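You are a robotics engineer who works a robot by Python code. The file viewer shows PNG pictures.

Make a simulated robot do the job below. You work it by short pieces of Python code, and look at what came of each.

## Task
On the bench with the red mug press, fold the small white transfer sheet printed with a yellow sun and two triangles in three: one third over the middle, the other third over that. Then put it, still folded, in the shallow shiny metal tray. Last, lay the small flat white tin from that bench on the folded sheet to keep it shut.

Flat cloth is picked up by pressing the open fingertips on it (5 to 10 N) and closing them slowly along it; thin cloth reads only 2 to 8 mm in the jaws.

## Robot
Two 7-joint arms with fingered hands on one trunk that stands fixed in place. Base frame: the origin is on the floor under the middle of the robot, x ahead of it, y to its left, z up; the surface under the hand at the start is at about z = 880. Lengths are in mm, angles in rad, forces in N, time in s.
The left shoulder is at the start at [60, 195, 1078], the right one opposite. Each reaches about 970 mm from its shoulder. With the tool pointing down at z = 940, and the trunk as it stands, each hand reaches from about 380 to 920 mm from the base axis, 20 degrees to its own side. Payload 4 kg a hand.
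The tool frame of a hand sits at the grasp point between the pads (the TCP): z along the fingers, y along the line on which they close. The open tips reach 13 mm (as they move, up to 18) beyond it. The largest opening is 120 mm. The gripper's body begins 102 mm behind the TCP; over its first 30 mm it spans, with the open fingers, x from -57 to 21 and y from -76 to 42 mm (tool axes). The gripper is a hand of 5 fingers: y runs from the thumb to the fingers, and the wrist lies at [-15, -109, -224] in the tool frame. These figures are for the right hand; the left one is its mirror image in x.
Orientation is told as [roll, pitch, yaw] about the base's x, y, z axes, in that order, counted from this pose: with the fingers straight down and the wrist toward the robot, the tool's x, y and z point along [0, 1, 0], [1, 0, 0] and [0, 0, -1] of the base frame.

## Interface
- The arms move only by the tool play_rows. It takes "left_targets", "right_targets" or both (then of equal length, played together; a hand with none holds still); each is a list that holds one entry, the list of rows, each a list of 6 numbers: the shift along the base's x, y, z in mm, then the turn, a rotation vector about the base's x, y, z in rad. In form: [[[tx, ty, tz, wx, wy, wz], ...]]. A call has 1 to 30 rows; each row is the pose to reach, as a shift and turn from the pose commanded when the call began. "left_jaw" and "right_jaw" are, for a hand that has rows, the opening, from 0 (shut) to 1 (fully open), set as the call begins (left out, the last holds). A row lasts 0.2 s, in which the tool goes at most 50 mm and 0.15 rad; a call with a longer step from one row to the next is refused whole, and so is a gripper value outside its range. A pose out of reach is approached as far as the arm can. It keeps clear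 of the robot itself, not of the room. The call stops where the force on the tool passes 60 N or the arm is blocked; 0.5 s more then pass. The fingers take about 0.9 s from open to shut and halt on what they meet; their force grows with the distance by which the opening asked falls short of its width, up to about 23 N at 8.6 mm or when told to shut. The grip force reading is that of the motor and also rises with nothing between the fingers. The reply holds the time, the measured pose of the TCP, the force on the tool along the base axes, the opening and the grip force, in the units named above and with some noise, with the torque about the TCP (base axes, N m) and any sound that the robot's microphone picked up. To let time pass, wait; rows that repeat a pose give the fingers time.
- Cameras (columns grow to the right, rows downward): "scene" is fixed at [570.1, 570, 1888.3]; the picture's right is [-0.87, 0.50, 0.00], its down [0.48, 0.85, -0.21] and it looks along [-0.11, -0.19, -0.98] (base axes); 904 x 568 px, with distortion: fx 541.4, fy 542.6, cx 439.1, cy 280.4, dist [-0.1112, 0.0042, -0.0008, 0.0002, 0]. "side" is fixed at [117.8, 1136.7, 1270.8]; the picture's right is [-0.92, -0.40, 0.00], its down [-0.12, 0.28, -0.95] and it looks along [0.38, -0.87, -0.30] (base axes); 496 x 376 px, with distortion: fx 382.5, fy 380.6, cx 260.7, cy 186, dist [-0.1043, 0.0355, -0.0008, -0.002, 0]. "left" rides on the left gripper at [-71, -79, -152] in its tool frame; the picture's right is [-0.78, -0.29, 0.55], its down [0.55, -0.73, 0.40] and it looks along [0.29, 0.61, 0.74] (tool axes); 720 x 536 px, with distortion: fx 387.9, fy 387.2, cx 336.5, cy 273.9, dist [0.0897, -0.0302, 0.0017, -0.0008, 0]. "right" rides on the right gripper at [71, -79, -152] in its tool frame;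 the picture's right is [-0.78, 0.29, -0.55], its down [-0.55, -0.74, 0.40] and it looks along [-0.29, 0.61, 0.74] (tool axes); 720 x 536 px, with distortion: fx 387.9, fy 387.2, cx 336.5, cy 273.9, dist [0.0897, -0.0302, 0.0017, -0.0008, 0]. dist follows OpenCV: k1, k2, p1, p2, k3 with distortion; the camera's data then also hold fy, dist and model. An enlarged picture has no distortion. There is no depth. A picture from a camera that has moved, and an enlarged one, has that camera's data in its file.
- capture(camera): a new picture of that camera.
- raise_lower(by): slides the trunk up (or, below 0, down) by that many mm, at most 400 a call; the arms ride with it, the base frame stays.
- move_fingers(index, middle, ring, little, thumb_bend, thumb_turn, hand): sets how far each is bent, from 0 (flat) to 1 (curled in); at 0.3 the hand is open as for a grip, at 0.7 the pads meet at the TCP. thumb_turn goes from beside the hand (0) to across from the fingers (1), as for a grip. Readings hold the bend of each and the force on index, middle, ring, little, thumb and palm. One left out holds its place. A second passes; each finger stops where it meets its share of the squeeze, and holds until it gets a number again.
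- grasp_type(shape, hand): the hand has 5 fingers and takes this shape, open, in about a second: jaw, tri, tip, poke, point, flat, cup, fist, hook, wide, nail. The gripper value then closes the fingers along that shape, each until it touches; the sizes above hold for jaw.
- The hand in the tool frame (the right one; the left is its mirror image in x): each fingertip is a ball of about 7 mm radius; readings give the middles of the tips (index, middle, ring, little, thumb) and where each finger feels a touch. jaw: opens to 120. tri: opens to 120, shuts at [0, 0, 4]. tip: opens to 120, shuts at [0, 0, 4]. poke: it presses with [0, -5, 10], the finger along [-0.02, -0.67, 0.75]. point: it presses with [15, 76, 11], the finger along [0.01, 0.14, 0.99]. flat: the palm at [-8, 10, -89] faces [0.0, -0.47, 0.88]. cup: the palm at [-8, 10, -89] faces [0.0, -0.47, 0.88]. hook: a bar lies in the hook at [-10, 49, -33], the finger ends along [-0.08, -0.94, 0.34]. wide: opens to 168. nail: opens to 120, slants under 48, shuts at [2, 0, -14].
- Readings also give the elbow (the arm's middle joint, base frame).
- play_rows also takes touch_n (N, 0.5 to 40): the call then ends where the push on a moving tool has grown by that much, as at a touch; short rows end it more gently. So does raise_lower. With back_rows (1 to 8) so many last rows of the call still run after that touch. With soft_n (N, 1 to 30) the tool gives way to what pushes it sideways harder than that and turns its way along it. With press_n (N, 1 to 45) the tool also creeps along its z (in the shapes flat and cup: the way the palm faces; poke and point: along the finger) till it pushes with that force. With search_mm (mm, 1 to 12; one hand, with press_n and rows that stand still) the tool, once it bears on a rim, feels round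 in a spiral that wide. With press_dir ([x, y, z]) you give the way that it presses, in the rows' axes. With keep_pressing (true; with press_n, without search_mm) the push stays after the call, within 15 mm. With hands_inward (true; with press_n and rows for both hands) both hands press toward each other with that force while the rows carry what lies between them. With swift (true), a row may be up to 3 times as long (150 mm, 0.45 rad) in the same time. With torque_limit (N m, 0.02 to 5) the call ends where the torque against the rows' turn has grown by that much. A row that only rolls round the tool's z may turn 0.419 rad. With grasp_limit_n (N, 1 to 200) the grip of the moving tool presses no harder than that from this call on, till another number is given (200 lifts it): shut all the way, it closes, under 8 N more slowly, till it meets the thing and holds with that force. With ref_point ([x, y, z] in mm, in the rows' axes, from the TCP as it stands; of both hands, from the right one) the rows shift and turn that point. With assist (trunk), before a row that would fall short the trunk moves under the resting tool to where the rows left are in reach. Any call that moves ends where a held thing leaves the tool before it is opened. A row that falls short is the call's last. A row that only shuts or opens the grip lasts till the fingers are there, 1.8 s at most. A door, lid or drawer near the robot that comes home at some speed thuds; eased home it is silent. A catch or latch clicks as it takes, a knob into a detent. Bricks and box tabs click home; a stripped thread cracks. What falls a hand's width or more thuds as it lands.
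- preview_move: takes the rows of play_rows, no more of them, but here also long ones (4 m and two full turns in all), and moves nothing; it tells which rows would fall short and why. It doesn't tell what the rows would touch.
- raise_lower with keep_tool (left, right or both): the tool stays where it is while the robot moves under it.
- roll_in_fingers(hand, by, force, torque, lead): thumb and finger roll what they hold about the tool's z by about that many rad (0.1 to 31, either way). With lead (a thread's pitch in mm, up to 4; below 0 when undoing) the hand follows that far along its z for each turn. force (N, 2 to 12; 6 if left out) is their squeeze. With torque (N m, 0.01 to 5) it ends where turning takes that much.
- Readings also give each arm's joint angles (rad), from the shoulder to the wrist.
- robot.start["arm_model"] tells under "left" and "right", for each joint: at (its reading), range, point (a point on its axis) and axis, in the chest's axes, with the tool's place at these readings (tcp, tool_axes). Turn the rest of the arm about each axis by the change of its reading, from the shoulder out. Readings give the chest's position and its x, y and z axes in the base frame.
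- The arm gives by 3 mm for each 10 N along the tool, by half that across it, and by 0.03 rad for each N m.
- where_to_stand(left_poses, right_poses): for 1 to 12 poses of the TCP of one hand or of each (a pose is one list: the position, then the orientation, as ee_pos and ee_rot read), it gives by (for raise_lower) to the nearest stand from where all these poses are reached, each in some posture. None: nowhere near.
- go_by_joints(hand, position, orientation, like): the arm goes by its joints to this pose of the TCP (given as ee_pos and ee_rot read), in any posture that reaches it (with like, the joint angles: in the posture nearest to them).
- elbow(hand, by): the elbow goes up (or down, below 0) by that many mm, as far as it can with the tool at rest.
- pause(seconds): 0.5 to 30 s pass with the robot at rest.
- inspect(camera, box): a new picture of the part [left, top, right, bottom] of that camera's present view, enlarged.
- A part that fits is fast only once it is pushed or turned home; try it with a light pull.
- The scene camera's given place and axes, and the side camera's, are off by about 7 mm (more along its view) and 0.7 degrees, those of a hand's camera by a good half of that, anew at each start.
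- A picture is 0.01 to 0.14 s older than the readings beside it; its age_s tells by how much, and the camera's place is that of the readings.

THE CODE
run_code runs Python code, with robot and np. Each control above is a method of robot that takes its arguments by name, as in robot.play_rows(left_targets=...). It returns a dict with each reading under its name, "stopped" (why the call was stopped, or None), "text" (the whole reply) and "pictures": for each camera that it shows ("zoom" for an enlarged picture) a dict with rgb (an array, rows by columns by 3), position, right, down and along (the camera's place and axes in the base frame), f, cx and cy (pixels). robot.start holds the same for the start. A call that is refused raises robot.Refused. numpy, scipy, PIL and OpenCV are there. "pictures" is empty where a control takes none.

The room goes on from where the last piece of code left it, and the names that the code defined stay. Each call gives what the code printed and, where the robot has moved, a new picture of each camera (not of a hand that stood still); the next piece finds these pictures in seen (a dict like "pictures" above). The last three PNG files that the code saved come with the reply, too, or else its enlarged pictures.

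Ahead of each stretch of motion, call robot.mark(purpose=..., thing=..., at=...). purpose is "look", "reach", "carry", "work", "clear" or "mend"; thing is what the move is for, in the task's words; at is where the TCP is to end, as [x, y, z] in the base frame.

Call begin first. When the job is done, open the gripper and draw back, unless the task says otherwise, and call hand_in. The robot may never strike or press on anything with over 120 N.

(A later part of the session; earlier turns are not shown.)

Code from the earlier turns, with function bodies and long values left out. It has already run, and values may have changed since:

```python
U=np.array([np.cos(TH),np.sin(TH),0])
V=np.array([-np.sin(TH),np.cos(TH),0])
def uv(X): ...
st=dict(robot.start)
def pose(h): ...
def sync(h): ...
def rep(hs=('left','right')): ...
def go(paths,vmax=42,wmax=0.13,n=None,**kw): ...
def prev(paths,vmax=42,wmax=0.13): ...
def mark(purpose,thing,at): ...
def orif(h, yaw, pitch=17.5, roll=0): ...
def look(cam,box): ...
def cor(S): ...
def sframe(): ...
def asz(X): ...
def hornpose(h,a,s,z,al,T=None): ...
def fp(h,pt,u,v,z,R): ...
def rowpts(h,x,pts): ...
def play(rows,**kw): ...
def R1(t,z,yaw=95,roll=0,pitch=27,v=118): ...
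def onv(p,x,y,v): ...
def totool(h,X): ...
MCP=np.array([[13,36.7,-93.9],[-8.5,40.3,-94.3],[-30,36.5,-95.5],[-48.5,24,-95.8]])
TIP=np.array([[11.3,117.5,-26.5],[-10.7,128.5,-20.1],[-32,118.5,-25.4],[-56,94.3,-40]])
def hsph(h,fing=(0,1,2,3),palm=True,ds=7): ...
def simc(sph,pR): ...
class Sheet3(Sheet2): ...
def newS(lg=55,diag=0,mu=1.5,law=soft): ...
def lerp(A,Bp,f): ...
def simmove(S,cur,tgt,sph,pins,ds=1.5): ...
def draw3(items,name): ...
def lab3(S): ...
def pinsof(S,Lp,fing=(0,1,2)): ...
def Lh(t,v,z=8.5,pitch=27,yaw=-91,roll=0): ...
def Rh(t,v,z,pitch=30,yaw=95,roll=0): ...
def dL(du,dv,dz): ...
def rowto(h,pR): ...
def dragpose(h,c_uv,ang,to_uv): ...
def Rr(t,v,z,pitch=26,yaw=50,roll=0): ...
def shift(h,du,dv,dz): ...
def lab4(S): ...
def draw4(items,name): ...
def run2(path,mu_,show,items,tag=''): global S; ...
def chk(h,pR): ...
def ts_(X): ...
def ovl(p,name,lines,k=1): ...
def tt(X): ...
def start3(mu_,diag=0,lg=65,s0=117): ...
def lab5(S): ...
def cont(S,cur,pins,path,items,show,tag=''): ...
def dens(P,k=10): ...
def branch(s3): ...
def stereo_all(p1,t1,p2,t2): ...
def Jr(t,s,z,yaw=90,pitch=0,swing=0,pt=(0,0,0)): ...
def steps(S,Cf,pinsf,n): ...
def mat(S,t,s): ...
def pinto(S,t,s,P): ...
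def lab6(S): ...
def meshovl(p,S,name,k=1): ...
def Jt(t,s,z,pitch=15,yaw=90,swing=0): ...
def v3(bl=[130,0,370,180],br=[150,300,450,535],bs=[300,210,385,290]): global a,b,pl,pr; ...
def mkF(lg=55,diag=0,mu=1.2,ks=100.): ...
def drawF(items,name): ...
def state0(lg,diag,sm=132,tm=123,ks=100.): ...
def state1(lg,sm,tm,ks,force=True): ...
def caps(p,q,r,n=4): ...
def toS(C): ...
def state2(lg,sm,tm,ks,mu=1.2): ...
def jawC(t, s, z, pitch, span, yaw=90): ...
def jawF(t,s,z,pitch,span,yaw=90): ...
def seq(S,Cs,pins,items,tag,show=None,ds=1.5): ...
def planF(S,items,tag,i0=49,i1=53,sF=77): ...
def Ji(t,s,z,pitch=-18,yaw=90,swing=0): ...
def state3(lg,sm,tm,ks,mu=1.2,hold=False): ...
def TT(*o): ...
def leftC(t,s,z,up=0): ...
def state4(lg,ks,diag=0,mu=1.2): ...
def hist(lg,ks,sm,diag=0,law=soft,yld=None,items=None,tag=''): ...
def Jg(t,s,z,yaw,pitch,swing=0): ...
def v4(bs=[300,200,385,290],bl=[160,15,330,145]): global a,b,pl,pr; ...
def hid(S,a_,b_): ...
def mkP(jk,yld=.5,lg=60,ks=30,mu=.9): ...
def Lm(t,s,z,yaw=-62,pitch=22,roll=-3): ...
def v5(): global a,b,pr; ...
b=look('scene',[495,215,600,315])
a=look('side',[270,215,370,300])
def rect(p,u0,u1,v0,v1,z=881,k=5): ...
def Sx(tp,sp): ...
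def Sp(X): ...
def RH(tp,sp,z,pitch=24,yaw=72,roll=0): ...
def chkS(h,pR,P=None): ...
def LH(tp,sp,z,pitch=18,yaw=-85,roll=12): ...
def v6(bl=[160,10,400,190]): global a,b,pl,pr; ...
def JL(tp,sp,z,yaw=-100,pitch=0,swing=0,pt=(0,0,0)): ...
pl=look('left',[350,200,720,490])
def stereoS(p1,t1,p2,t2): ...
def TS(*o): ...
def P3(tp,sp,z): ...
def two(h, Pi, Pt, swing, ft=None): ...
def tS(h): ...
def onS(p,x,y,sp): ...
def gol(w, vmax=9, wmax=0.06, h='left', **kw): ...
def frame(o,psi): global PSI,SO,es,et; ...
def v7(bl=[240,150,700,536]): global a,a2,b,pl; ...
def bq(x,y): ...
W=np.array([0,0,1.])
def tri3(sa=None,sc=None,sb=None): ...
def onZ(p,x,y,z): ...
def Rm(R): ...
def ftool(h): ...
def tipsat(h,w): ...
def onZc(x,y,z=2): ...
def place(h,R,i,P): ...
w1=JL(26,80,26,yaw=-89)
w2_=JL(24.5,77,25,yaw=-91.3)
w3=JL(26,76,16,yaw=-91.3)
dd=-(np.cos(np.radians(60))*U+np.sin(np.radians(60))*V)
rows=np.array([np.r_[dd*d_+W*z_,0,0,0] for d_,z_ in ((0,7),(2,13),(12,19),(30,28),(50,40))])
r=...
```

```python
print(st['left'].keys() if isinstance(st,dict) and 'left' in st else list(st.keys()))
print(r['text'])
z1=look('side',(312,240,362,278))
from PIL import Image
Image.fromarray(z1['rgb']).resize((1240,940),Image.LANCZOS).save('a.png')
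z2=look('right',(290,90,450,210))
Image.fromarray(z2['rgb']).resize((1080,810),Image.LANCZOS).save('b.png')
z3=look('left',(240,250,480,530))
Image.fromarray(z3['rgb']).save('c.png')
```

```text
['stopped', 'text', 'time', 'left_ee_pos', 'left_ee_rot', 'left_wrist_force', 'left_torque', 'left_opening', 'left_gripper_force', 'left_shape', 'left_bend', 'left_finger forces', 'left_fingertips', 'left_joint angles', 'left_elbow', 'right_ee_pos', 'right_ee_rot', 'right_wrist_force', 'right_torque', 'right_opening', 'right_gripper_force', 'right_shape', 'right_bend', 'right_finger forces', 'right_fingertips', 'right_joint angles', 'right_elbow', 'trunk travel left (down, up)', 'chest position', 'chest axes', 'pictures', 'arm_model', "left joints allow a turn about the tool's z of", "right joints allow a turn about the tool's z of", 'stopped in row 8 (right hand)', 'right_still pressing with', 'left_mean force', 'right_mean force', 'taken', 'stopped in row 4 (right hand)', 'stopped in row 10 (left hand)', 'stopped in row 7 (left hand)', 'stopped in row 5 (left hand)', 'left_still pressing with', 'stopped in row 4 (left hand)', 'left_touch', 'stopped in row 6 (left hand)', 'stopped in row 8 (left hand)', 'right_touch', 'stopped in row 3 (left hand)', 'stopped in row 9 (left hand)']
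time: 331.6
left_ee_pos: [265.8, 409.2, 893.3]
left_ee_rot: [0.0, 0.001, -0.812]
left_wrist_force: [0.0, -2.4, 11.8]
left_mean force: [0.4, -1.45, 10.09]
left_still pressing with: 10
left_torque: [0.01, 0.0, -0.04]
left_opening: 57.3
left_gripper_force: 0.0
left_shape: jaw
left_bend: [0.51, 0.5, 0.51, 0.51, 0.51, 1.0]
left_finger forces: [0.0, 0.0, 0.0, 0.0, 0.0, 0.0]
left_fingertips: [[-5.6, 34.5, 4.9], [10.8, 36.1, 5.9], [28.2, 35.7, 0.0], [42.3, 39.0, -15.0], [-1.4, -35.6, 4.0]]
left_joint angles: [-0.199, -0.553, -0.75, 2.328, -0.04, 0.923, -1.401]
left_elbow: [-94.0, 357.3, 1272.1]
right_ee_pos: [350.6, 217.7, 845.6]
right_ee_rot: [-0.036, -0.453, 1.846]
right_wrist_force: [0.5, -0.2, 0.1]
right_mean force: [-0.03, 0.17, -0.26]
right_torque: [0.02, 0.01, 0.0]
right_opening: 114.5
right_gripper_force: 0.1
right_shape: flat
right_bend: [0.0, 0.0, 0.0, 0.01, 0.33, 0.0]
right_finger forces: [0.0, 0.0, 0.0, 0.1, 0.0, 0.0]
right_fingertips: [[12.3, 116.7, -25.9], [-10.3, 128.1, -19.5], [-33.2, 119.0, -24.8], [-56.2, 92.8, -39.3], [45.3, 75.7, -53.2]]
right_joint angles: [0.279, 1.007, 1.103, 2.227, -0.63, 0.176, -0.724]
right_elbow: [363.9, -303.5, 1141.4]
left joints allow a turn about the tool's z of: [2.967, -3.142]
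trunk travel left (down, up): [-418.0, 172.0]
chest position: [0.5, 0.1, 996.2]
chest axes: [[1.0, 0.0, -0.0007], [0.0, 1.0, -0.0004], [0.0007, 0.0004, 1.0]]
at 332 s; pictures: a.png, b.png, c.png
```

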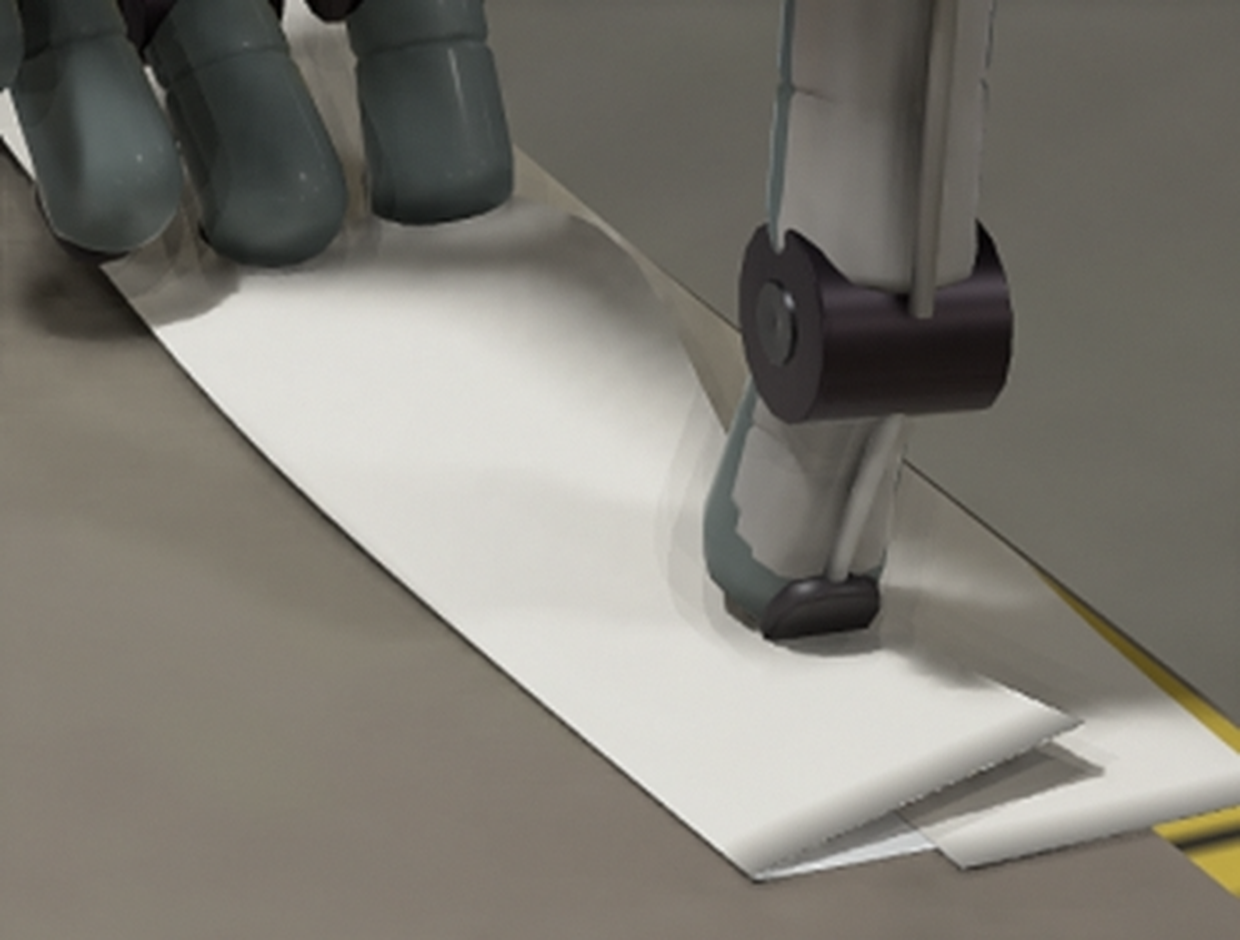

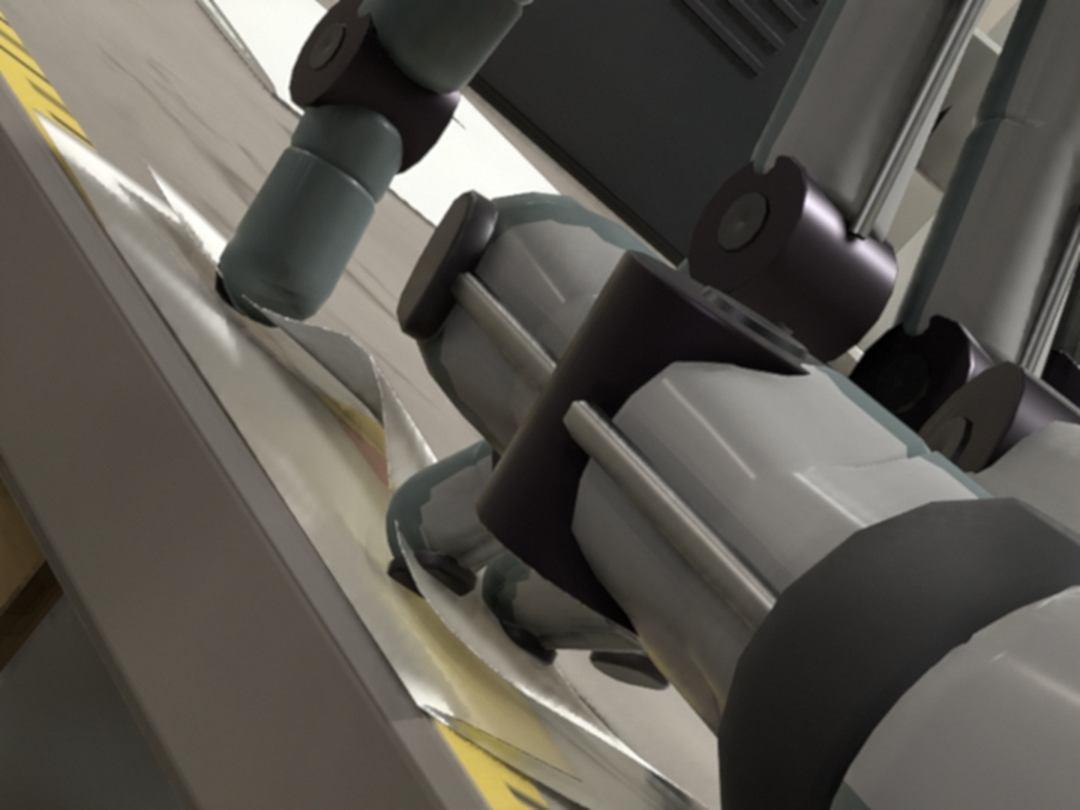

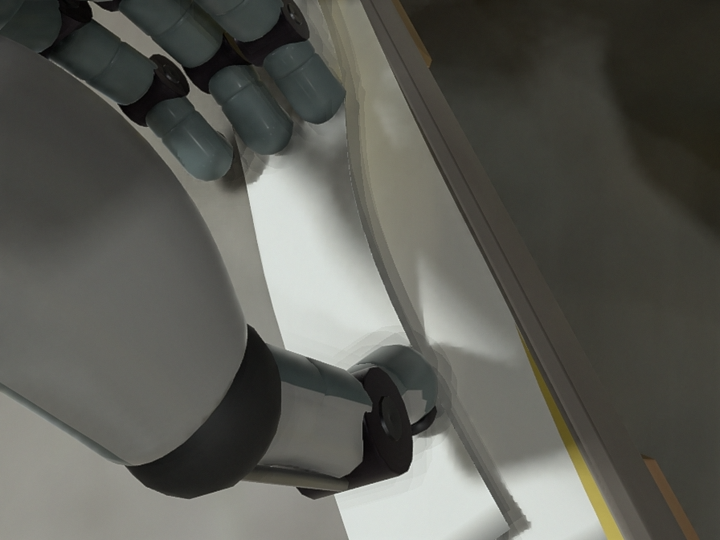

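```python
print('flap2 L',tri3((768,537),(497,790)))
print('flap2 R',tri3(None,(277,180),(112,95)))
print('V R',tri3(None,(320,177),(120,68)))
print('crease R',onZ(b,*bq(100,277),3),onZ(b,*bq(100,277),10))
print('crease L',tri3((618,606),None,(763,310)))
print('V L',onZ(a,862/2,567/2,2.6),'flap1 L',onZ(a,714/2,602/2,2.7))
print('bulge',onS(a,545/2,308/2,70), onS(a,545/2,308/2,75))
# z2 picture: the peak of flap 2's edge
print(TS((z2,375*z2['rgb'].shape[1]/1080,362*z2['rgb'].shape[0]/810),(a,548/2,309/2)))
```

```text
flap2 L ([16.4, 143.3, 7.6], [0.4, 0.4])
flap2 R ([9.0, -2.0, 10.5], [0.2, 0.2])
V R ([0.2, -0.4, 2.9], [0.1, 0.1])
crease R [46.7 -3.8  3. ] [48.8 -3.9 10. ]
crease L ([48.5, 144.5, 0.3], [1.4, 1.4])
V L [  1.3 151.    2.6] flap1 L [ 32.5 152.3   2.7]
bulge [18.6, 70.0, 17.4] [21.7, 75.0, 20.4]
([18.7, 66.0, 15.9], [2.9, 2.9])
at 332 s; pictures: none, as the robot has not moved
```

```python
p0_=robot.start['pictures']['scene']
im_=rect(p0_,400,640,0,260,881,4)
print(type(im_))
(im_ if isinstance(im_,Image.Image) else Image.fromarray(im_)).save('a.png')
import glob,os
print(sorted(glob.glob('*'),key=os.path.getmtime)[-30:])
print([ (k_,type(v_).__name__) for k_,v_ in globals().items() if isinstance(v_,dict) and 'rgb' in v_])
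```

```text
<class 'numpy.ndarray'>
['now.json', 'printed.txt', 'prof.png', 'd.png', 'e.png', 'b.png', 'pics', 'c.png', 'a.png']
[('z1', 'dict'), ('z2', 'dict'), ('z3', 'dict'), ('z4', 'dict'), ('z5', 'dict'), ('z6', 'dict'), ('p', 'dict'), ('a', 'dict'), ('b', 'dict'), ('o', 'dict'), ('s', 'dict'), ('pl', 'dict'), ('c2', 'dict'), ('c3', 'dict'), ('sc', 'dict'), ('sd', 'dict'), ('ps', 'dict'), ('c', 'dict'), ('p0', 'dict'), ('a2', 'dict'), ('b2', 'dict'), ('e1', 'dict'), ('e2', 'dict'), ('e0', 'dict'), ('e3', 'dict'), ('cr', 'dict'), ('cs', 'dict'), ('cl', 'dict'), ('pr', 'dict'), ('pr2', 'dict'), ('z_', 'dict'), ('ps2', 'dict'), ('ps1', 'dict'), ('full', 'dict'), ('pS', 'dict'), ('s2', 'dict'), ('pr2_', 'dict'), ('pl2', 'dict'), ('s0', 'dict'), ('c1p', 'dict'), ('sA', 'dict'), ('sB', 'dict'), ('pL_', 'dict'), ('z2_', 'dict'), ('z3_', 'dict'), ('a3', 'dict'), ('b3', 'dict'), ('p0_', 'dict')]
at 332 s; pictures: a.png
```

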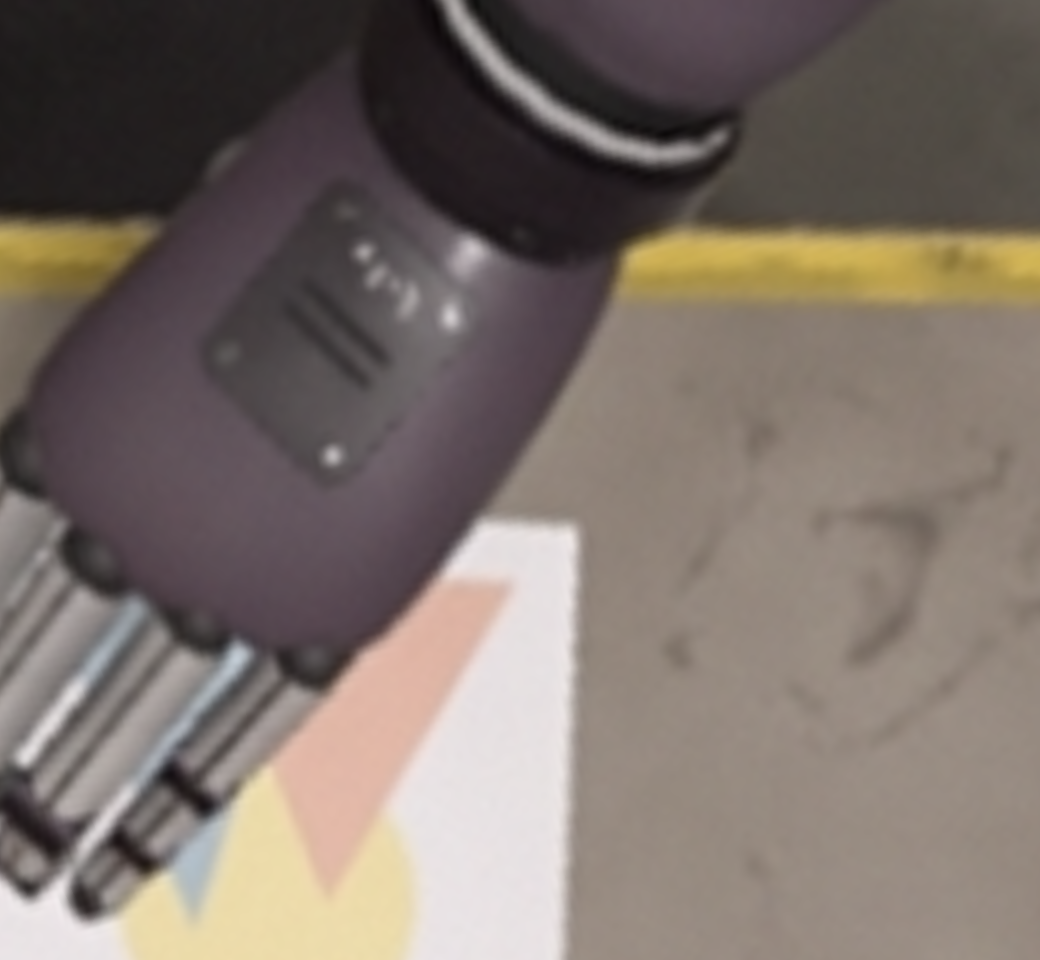

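```python
mark('mend','folded transfer sheet',pose('left')[0])
r=play({'left':np.array([[0,0,2,0,0,0],[0,0,2.5,0,0,0]],float)})
rep(['left'])
r=play({'left':np.zeros((4,6))},left_jaw=0.88)
rep(['left']); print(tS('left'))
v7()
```

```text
t 332.5 stopped None
left uvz [477.6 101.4 893.1] rot [0.0, -0.002, -0.81] F [ 0.7 -1.8  6.7] open 59.3 ff [0.0, 0.1, 0.0, 0.0, 0.1, 0.0]
   tips [[471.1, 67.0, 888.3], [487.5, 65.0, 887.3], [504.9, 65.0, 893.2], [518.9, 61.4, 908.2], [478.3, 139.1, 889.0]]
t 334.4 stopped None
left uvz [479.6 101.5 893.6] rot [-0.002, -0.002, -0.81] F [ 0.3 -0.1  0.3] open 106.0 ff [0.1, 0.0, 0.1, 0.0, 0.1, 0.0]
   tips [[471.7, 41.2, 888.9], [489.0, 41.2, 889.7], [505.4, 39.4, 894.0], [520.8, 38.4, 908.5], [480.2, 162.6, 889.1]]
[[19.9, 14.6, 8.9], [37.2, 15.0, 9.7], [53.6, 13.6, 14.0], [69.0, 12.9, 28.5], [25.6, 136.2, 9.1]]
at 334 s; pictures: scene, left, side, b.png, a.png, c.png
```

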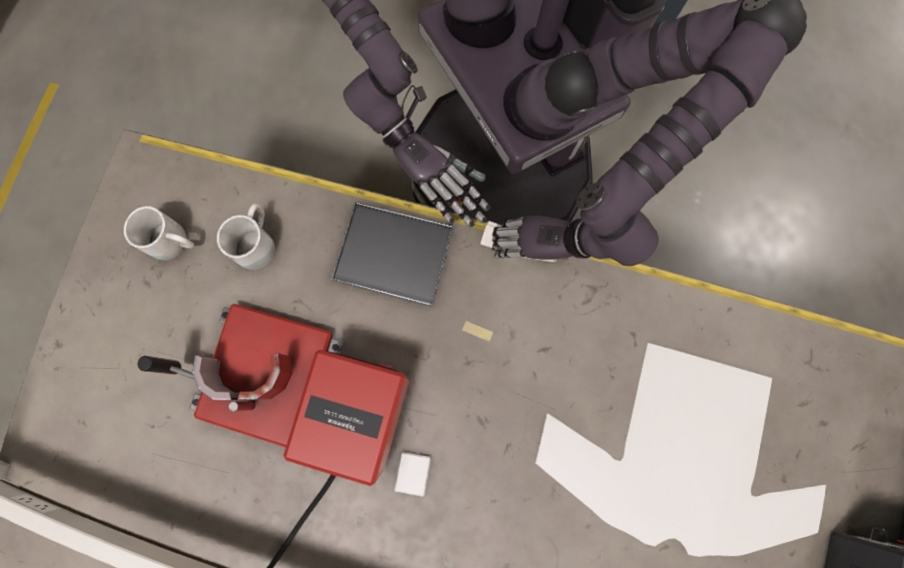

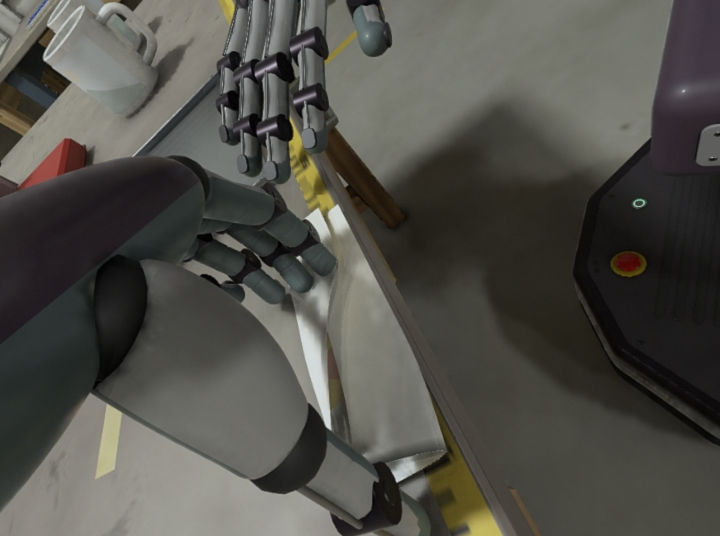

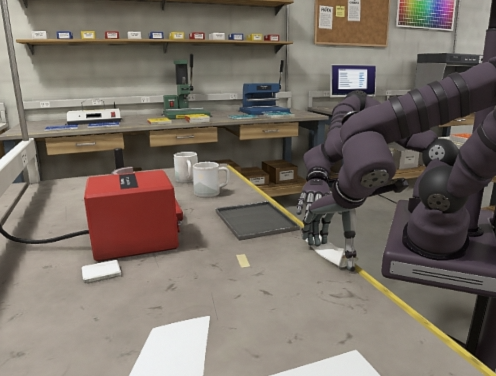

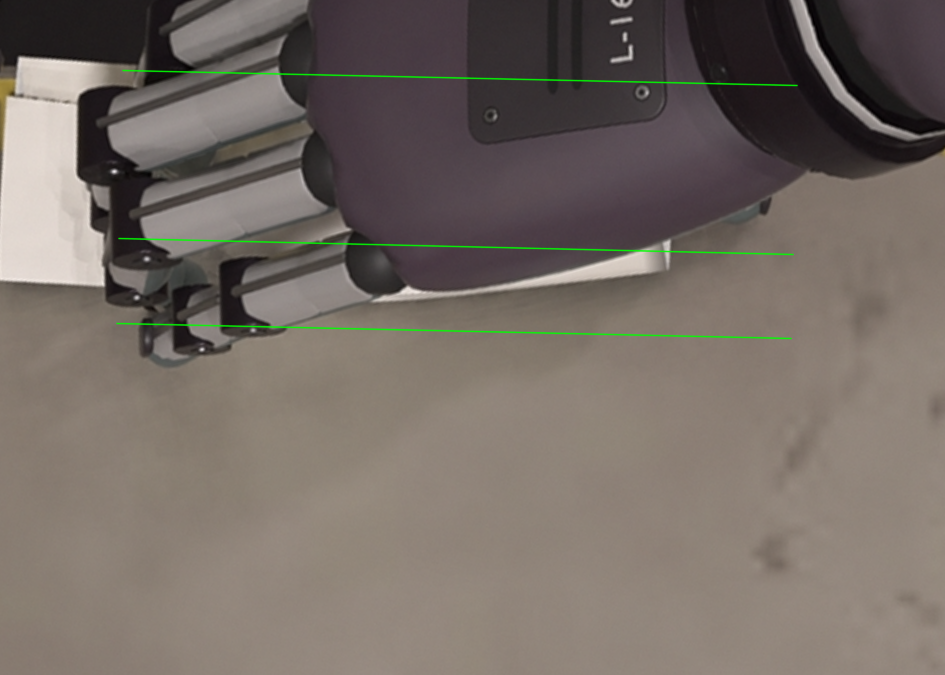

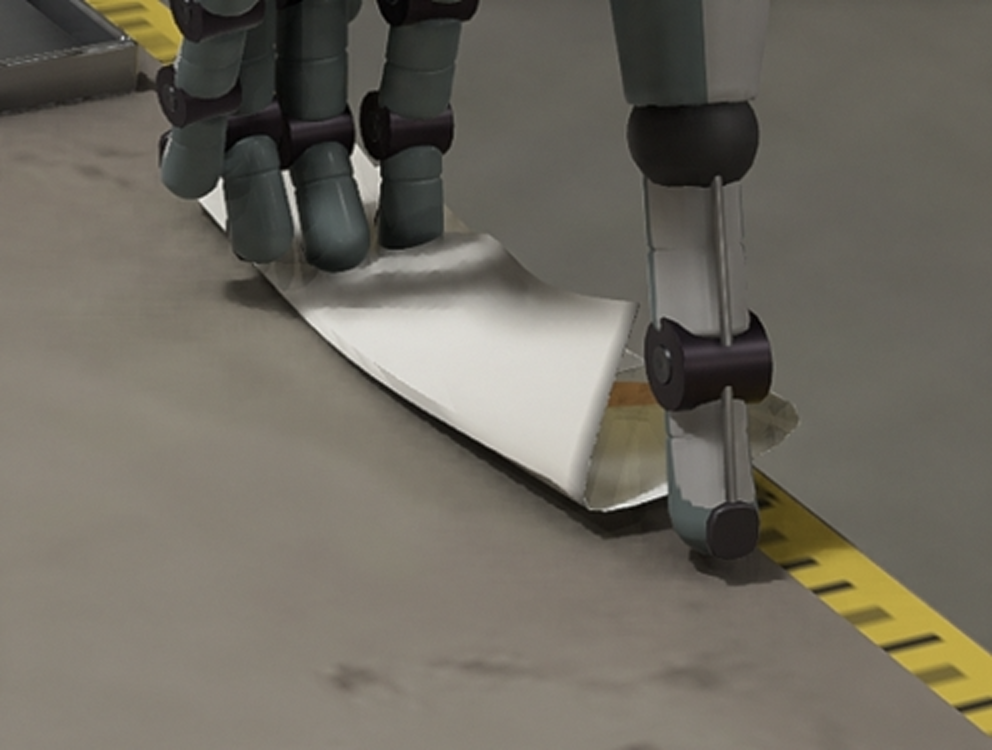

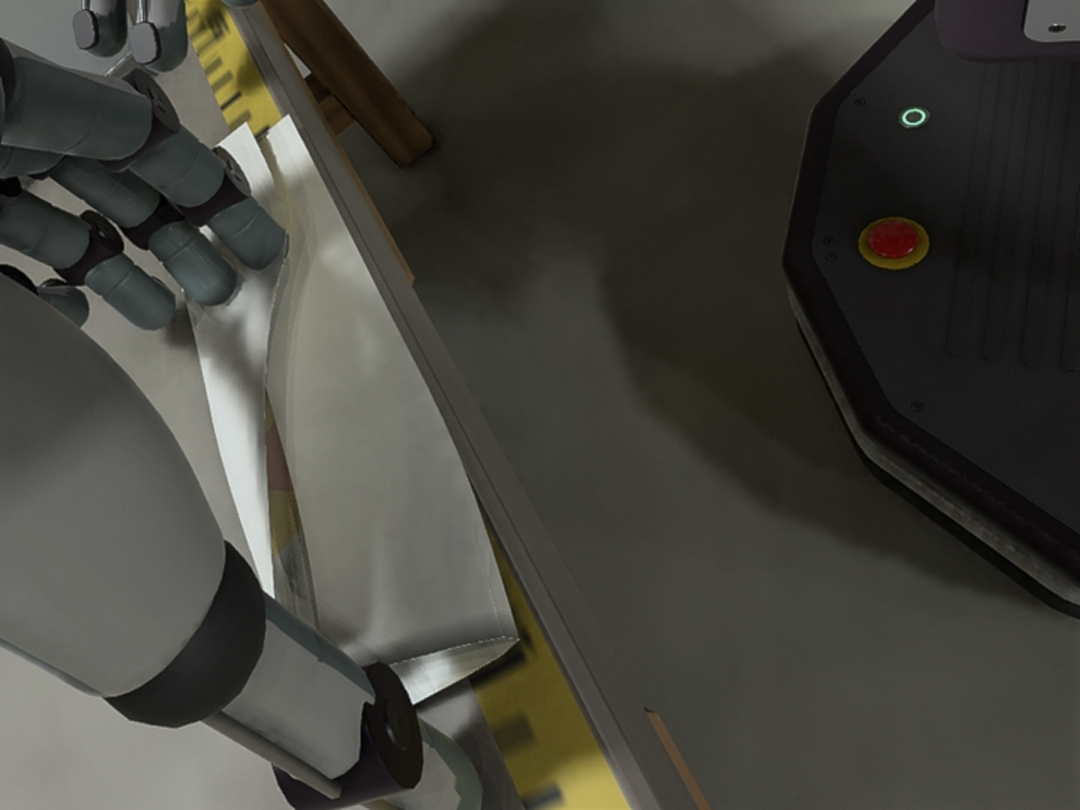

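```python
z2=look('right',(270,70,470,220)); Image.fromarray(z2['rgb']).resize((1080,810),Image.LANCZOS).save('b.png')
print('flap2 L corner (side, by s)',[onS(a,637/2,305/2,s_) for s_ in (115,120,125)])
print('V L',tri3((798,415),(517,640)))
print('crease L',onS(a,592/2,510/2,121),onZ(b,*bq(668,270),5))
print('right end: V',tri3(None,(290,115),(19,57)),'flap2',tri3((357,147),(248,123),(8,97)))
# flap 2 free edge by stereo
e_c=[(285,262),(277,300),(267,350),(266,400),(268,470),(270,540),(273,597)]
e_a=[(447,236),(490,235),(512,262),(540,283),(590,297),(637,305)]
for x,y in e_a:
    best=min(((TS((a,x/2,y/2),(pl,xx/1.5,yy/1.5))) for xx,yy in zip(np.interp(np.arange(262,700,3),[q_[1] for q_ in e_c],[q_[0] for q_ in e_c]),np.arange(262,700,3))),key=lambda t__:t__[1][0])
    print(best)
```

```text
flap2 L corner (side, by s) [[28.0, 115.0, 41.5], [31.3, 120.0, 44.5], [34.7, 125.0, 47.5]]
V L ([-1.0, 126.6, 19.5], [0.6, 0.6])
crease L [38.3, 121.0, 5.0] [ 42.9 121.9   5. ]
right end: V ([-0.8, -22.9, 5.3], [0.0, 0.0]) flap2 ([9.3, -24.6, 9.4], [1.7, 1.4, 0.5])
([14.9, 26.3, 11.7], [0.1, 0.1])
([18.9, 48.9, 23.2], [0.0, 0.0])
([24.5, 66.8, 26.7], [0.0, 0.0])
([27.1, 81.2, 29.5], [0.0, 0.0])
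([28.4, 100.3, 36.1], [0.0, 0.0])
([29.3, 117.1, 42.7], [0.0, 0.0])
at 335 s; pictures: b.png
```

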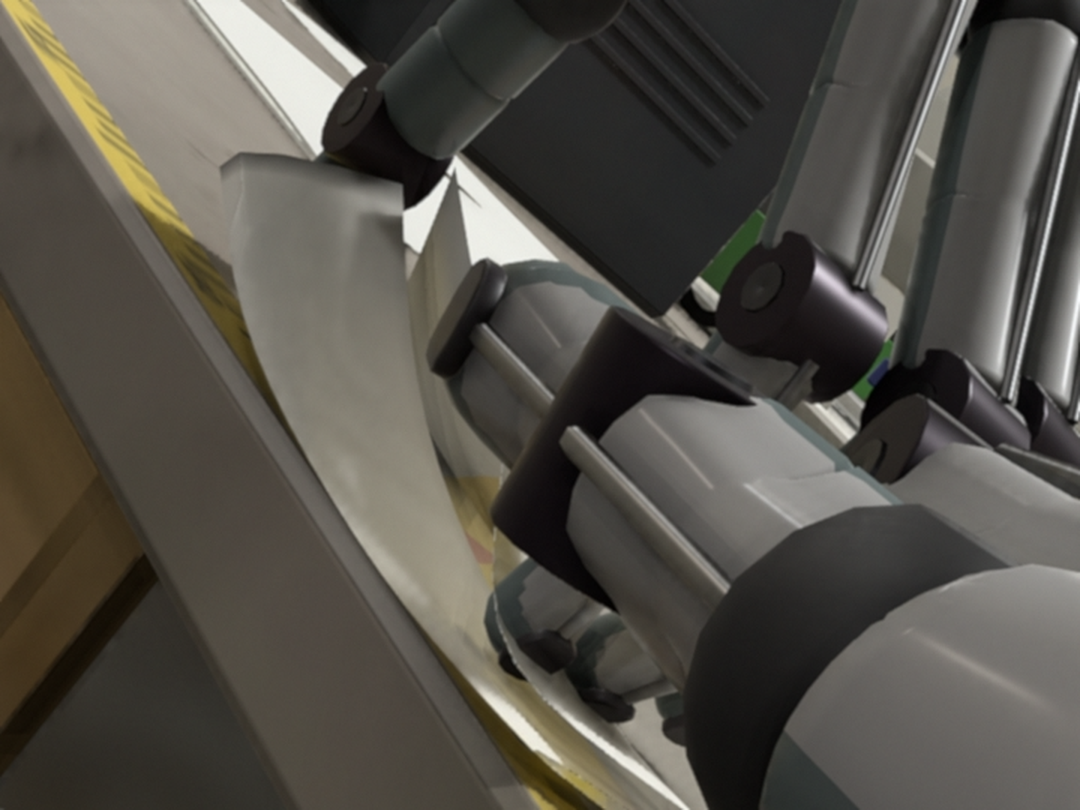

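```python
print('base end edge',[onS(a,x/2,y/2,124) for x,y in ((592,510),(610,511),(640,505),(665,497),(760,452),(785,437),(798,415))])
print(MCP,TIP)
print([ (j_['range'],) for j_ in robot.start['arm_model']['left']['joints']] if 'joints' in robot.start['arm_model']['left'] else robot.start['arm_model']['left'])
for pi_,ro__ in ((26,2),(34,4),(34,8),(38,8)):
    w_=place('right',orif('right',60,pi_,ro__),1,(39,-13,7)); print(pi_,ro__,tipsat('right',w_).tolist())
for pi_ in (-30,30):
    w_=JL(26,45,30,yaw=-91.3,pitch=pi_); print(pi_,tipsat('left',w_).tolist())
```

```text
base end edge [[40.2, 124.0, 7.0], [36.4, 124.0, 6.1], [30.2, 124.0, 6.1], [25.0, 124.0, 6.7], [5.5, 124.0, 12.2], [0.3, 124.0, 14.3], [-2.1, 124.0, 18.3]]
[[ 13.   36.7 -93.9]
 [ -8.5  40.3 -94.3]
 [-30.   36.5 -95.5]
 [-48.5  24.  -95.8]] [[ 11.3 117.5 -26.5]
 [-10.7 128.5 -20.1]
 [-32.  118.5 -25.4]
 [-56.   94.3 -40. ]]
{'at': [0.45536, -0.37402, 0.03875, 2.15007, 0.00908, 0.64298, -0.53739], 'range': [[-2.25147, 2.25147], [-1.46608, 2.05949], [-2.56563, 2.56563], [0.03491, 2.56563], [-2.86234, 2.86234], [-2.00713, 2.00713], [-3.00197, 3.00197]], 'point': [[59.0, 136.7, -155.6], [58.8, 193.5, 0.5], [24.0, 211.2, 98.8], [-25.1, 270.4, 336.1], [83.3, 320.3, 332.7], [271.6, 450.0, 233.9], [313.8, 450.0, 178.0]], 'axis': [[-0.001, 0.342, 0.9397], [-0.4395, 0.844, -0.3076], [0.3292, -0.1673, -0.9293], [-0.4067, 0.8631, -0.2995], [-0.8934, -0.3072, 0.3279], [-0.4085, 0.8594, -0.3076], [-0.6026, -0.0008, 0.798]], 'slides': [False, False, False, False, False, False, False], 'tcp': [380.5, 435.2, 10.3], 'tool_axes': [[0.0, 1.0, 0.001], [1.0, 0.0, 0.001], [0.001, 0.001, -1.0]]}
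26 2 [[12.9, -13.6, 7.0], [39.0, -13.0, 7.0], [54.0, -33.2, 8.6], [59.8, -70.4, 10.9], [-39.7, -40.5, 12.4]]
34 4 [[13.0, -13.7, 4.4], [39.0, -13.0, 7.0], [54.1, -33.2, 7.9], [60.0, -70.5, 6.9], [-39.5, -41.1, 1.8]]
34 8 [[13.2, -13.8, 2.8], [39.0, -13.0, 7.0], [54.0, -33.1, 9.5], [59.9, -70.4, 10.1], [-39.1, -41.2, -2.1]]
38 8 [[13.4, -13.8, 1.9], [39.0, -13.0, 7.0], [54.1, -33.1, 8.8], [60.4, -70.3, 7.3], [-38.4, -41.3, -6.4]]
-30 [[19.6, -5.0, -4.4], [36.9, -5.0, -3.5], [53.4, -8.4, -0.5], [68.8, -16.2, 11.9], [25.1, 100.1, 56.7]]
30 [[19.6, -9.8, 56.1], [36.9, -9.0, 56.6], [53.4, -8.1, 61.0], [68.8, -1.3, 74.0], [25.1, 95.7, -4.4]]
at 335 s; pictures: none, as the robot has not moved
```

```python
ET=P3(1,0,0)-P3(0,0,0); ES=P3(0,1,0)-P3(0,0,0)
mark('mend','folded transfer sheet',pose('left')[0]+ES*24)
rows=np.array([np.r_[ES*d_+W*z_,0,0,0] for d_,z_ in ((0,-2),(3,-2),(9,-2),(16,-2),(22,-2),(24,-2))])
r=play({'left':rows},press_n=5,press_dir=[0,0,-1],keep_pressing=True)
rep(['left']); print(tS('left'))
v7()
```

```text
t 336.5 stopped None
left uvz [479.2 125.7 894. ] rot [0.001, -0.01, -0.81] F [ 0.1 -1.1  4.8] open 105.5 ff [0.0, 0.1, 0.0, 0.0, 0.1, 0.1]
   tips [[471.3, 65.3, 889.8], [488.6, 66.6, 890.4], [505.1, 63.5, 894.9], [520.5, 62.7, 909.6], [479.8, 186.7, 889.0]]
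[[18.9, 38.7, 9.8], [36.2, 40.4, 10.4], [52.8, 37.7, 14.9], [68.2, 37.2, 29.6], [24.7, 160.2, 9.0]]
at 337 s; pictures: scene, left, side, b.png, a.png, c.png
```

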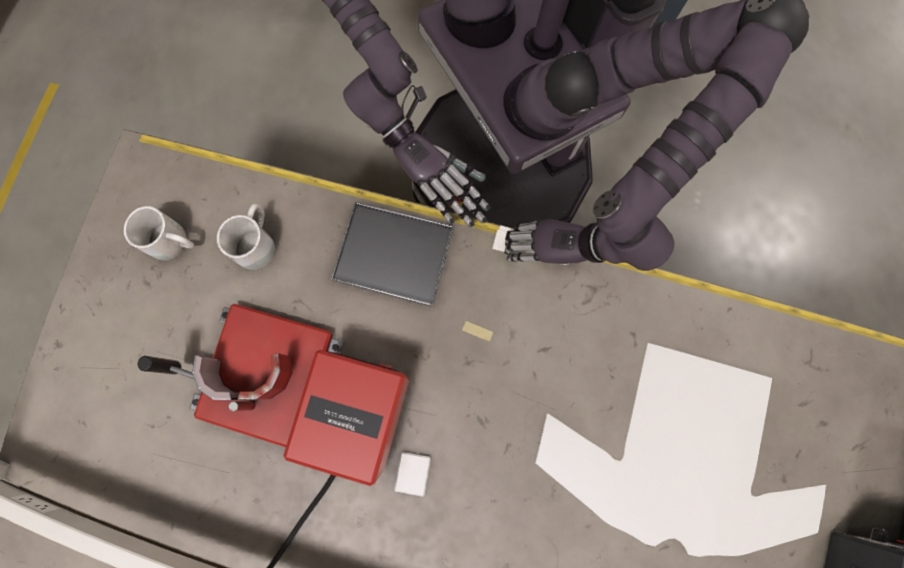

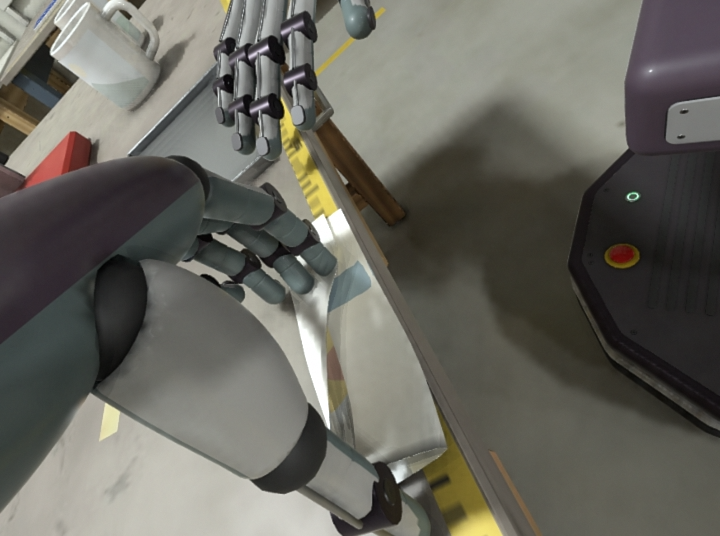

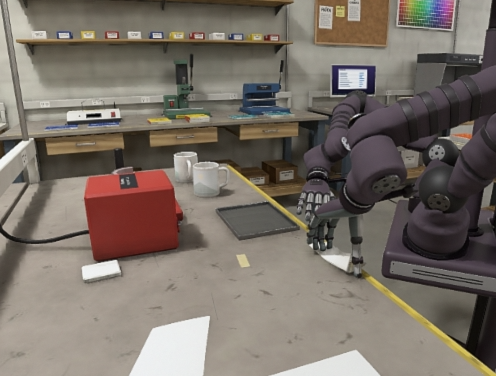

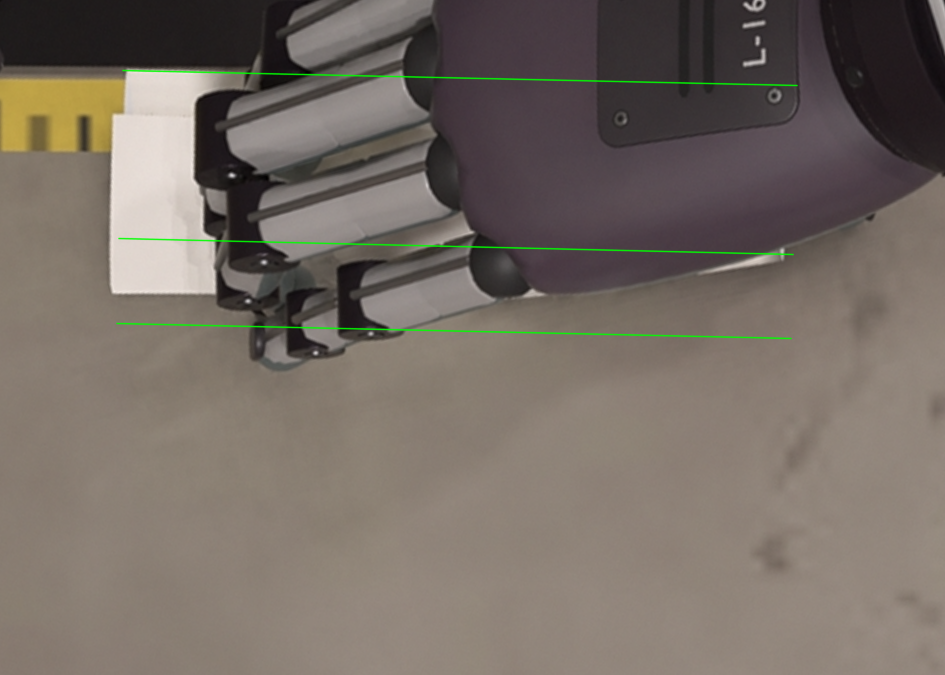

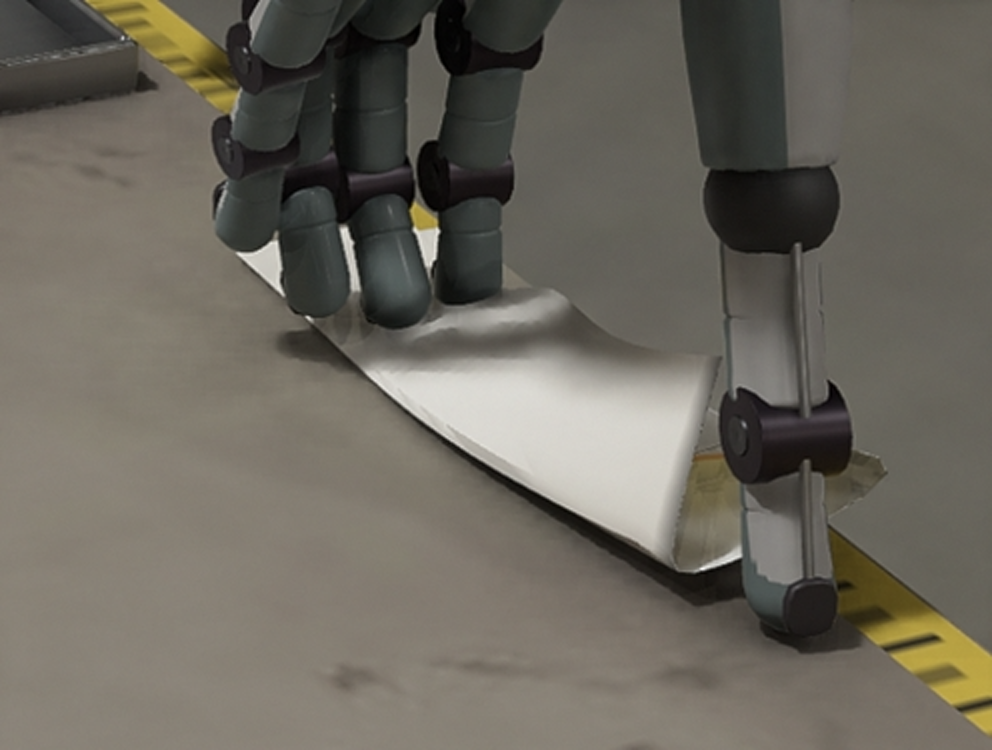

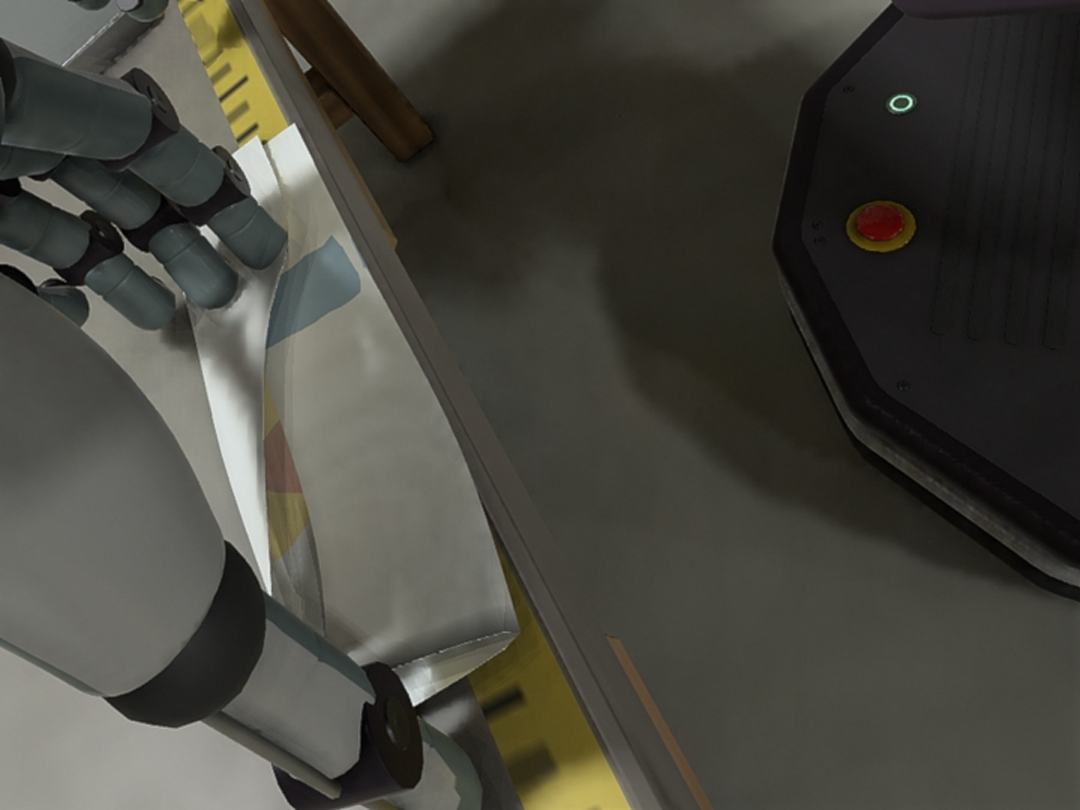

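```python
sync('right')
Rq=orif('right',60,26,2)
WP=[place('right',Rq,1,(29,-9,28)),place('right',Rq,1,(38,8,18)),place('right',Rq,1,(39,10,9))]
mark('reach','folded transfer sheet',WP[-1][0])
gol(WP,vmax=14,wmax=0.08,h='right')
r=play({'right':np.zeros((3,6))},press_n=9,press_dir=[0,0,-1],keep_pressing=True)
rep(); print(tS('left')); print(tS('right'))
print(st['left_joint angles'])
# reach of the scooping poses
def JLt(P,yaw,pitch,swing,half):
    """left pose with the thumb tip at P, for half spacing 'half'"""
    return JL(*P,yaw=yaw,pitch=pitch,swing=swing,pt=(0,-half,3))
for w_ in (JLt((0,155,6),-80,25,0,50),JLt((26,100,9),-91,28,0,30),JL(26,64,30,yaw=-91.3,pitch=30),JL(26,64,30,yaw=-91.3,pitch=40)):
    prev({'left':[w_]})
v7()
```

```text
t 339.9 stopped None
left uvz [480.1 127.1 892.6] rot [0.003, -0.008, -0.807] F [1.6 2.2 5.5] open 106.3 ff [0.0, 0.0, 0.0, 0.1, 0.0, 0.1]
   tips [[472.4, 66.8, 888.3], [490.4, 67.0, 887.7], [506.2, 65.1, 893.5], [521.5, 64.3, 908.1], [480.6, 188.2, 887.7]]
right uvz [433.6 -52.2 807.6] rot [-0.047, -0.479, 1.853] F [-1.3 -1.3  5.5] open 0.1 ff [0.0, 0.0, 0.1, 0.0, 0.0, 0.0]
   tips [[467.4, 35.8, 887.5], [493.6, 34.7, 886.7], [506.7, 14.3, 885.8], [511.6, -23.1, 887.6], [412.8, 9.1, 887.8]]
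[[20.0, 40.2, 8.3], [38.0, 40.8, 7.7], [53.8, 39.3, 13.5], [69.1, 38.8, 28.1], [25.4, 161.8, 7.7]]
[[15.7, 9.1, 7.5], [41.9, 8.6, 6.7], [55.5, -11.5, 5.8], [61.2, -48.8, 7.6], [-38.3, -18.8, 7.8]]
[-0.187, -0.583, -0.796, 2.304, -0.059, 0.969, -1.443]
5 every row is in reach
left fingertips at the last pose, as now bent (base frame): [[272.0, 388.0, 927.0], [281.0, 402.0, 927.0], [290.0, 416.0, 932.0], [295.0, 431.0, 947.0], [184.0, 456.0, 878.0]]
5 every row is in reach
left fingertips at the last pose, as now bent (base frame): [[301.0, 366.0, 926.0], [313.0, 378.0, 926.0], [325.0, 391.0, 931.0], [332.0, 405.0, 945.0], [230.0, 448.0, 871.0]]
5 every row is in reach
left fingertips at the last pose, as now bent (base frame): [[308.0, 359.0, 932.0], [320.0, 371.0, 932.0], [331.0, 384.0, 937.0], [338.0, 398.0, 951.0], [239.0, 439.0, 874.0]]
8 every row is in reach
left fingertips at the last pose, as now bent (base frame): [[304.0, 363.0, 941.0], [316.0, 374.0, 941.0], [327.0, 388.0, 946.0], [332.0, 404.0, 959.0], [243.0, 435.0, 865.0]]
at 340 s; pictures: scene, right, side, b.png, a.png, c.png
```

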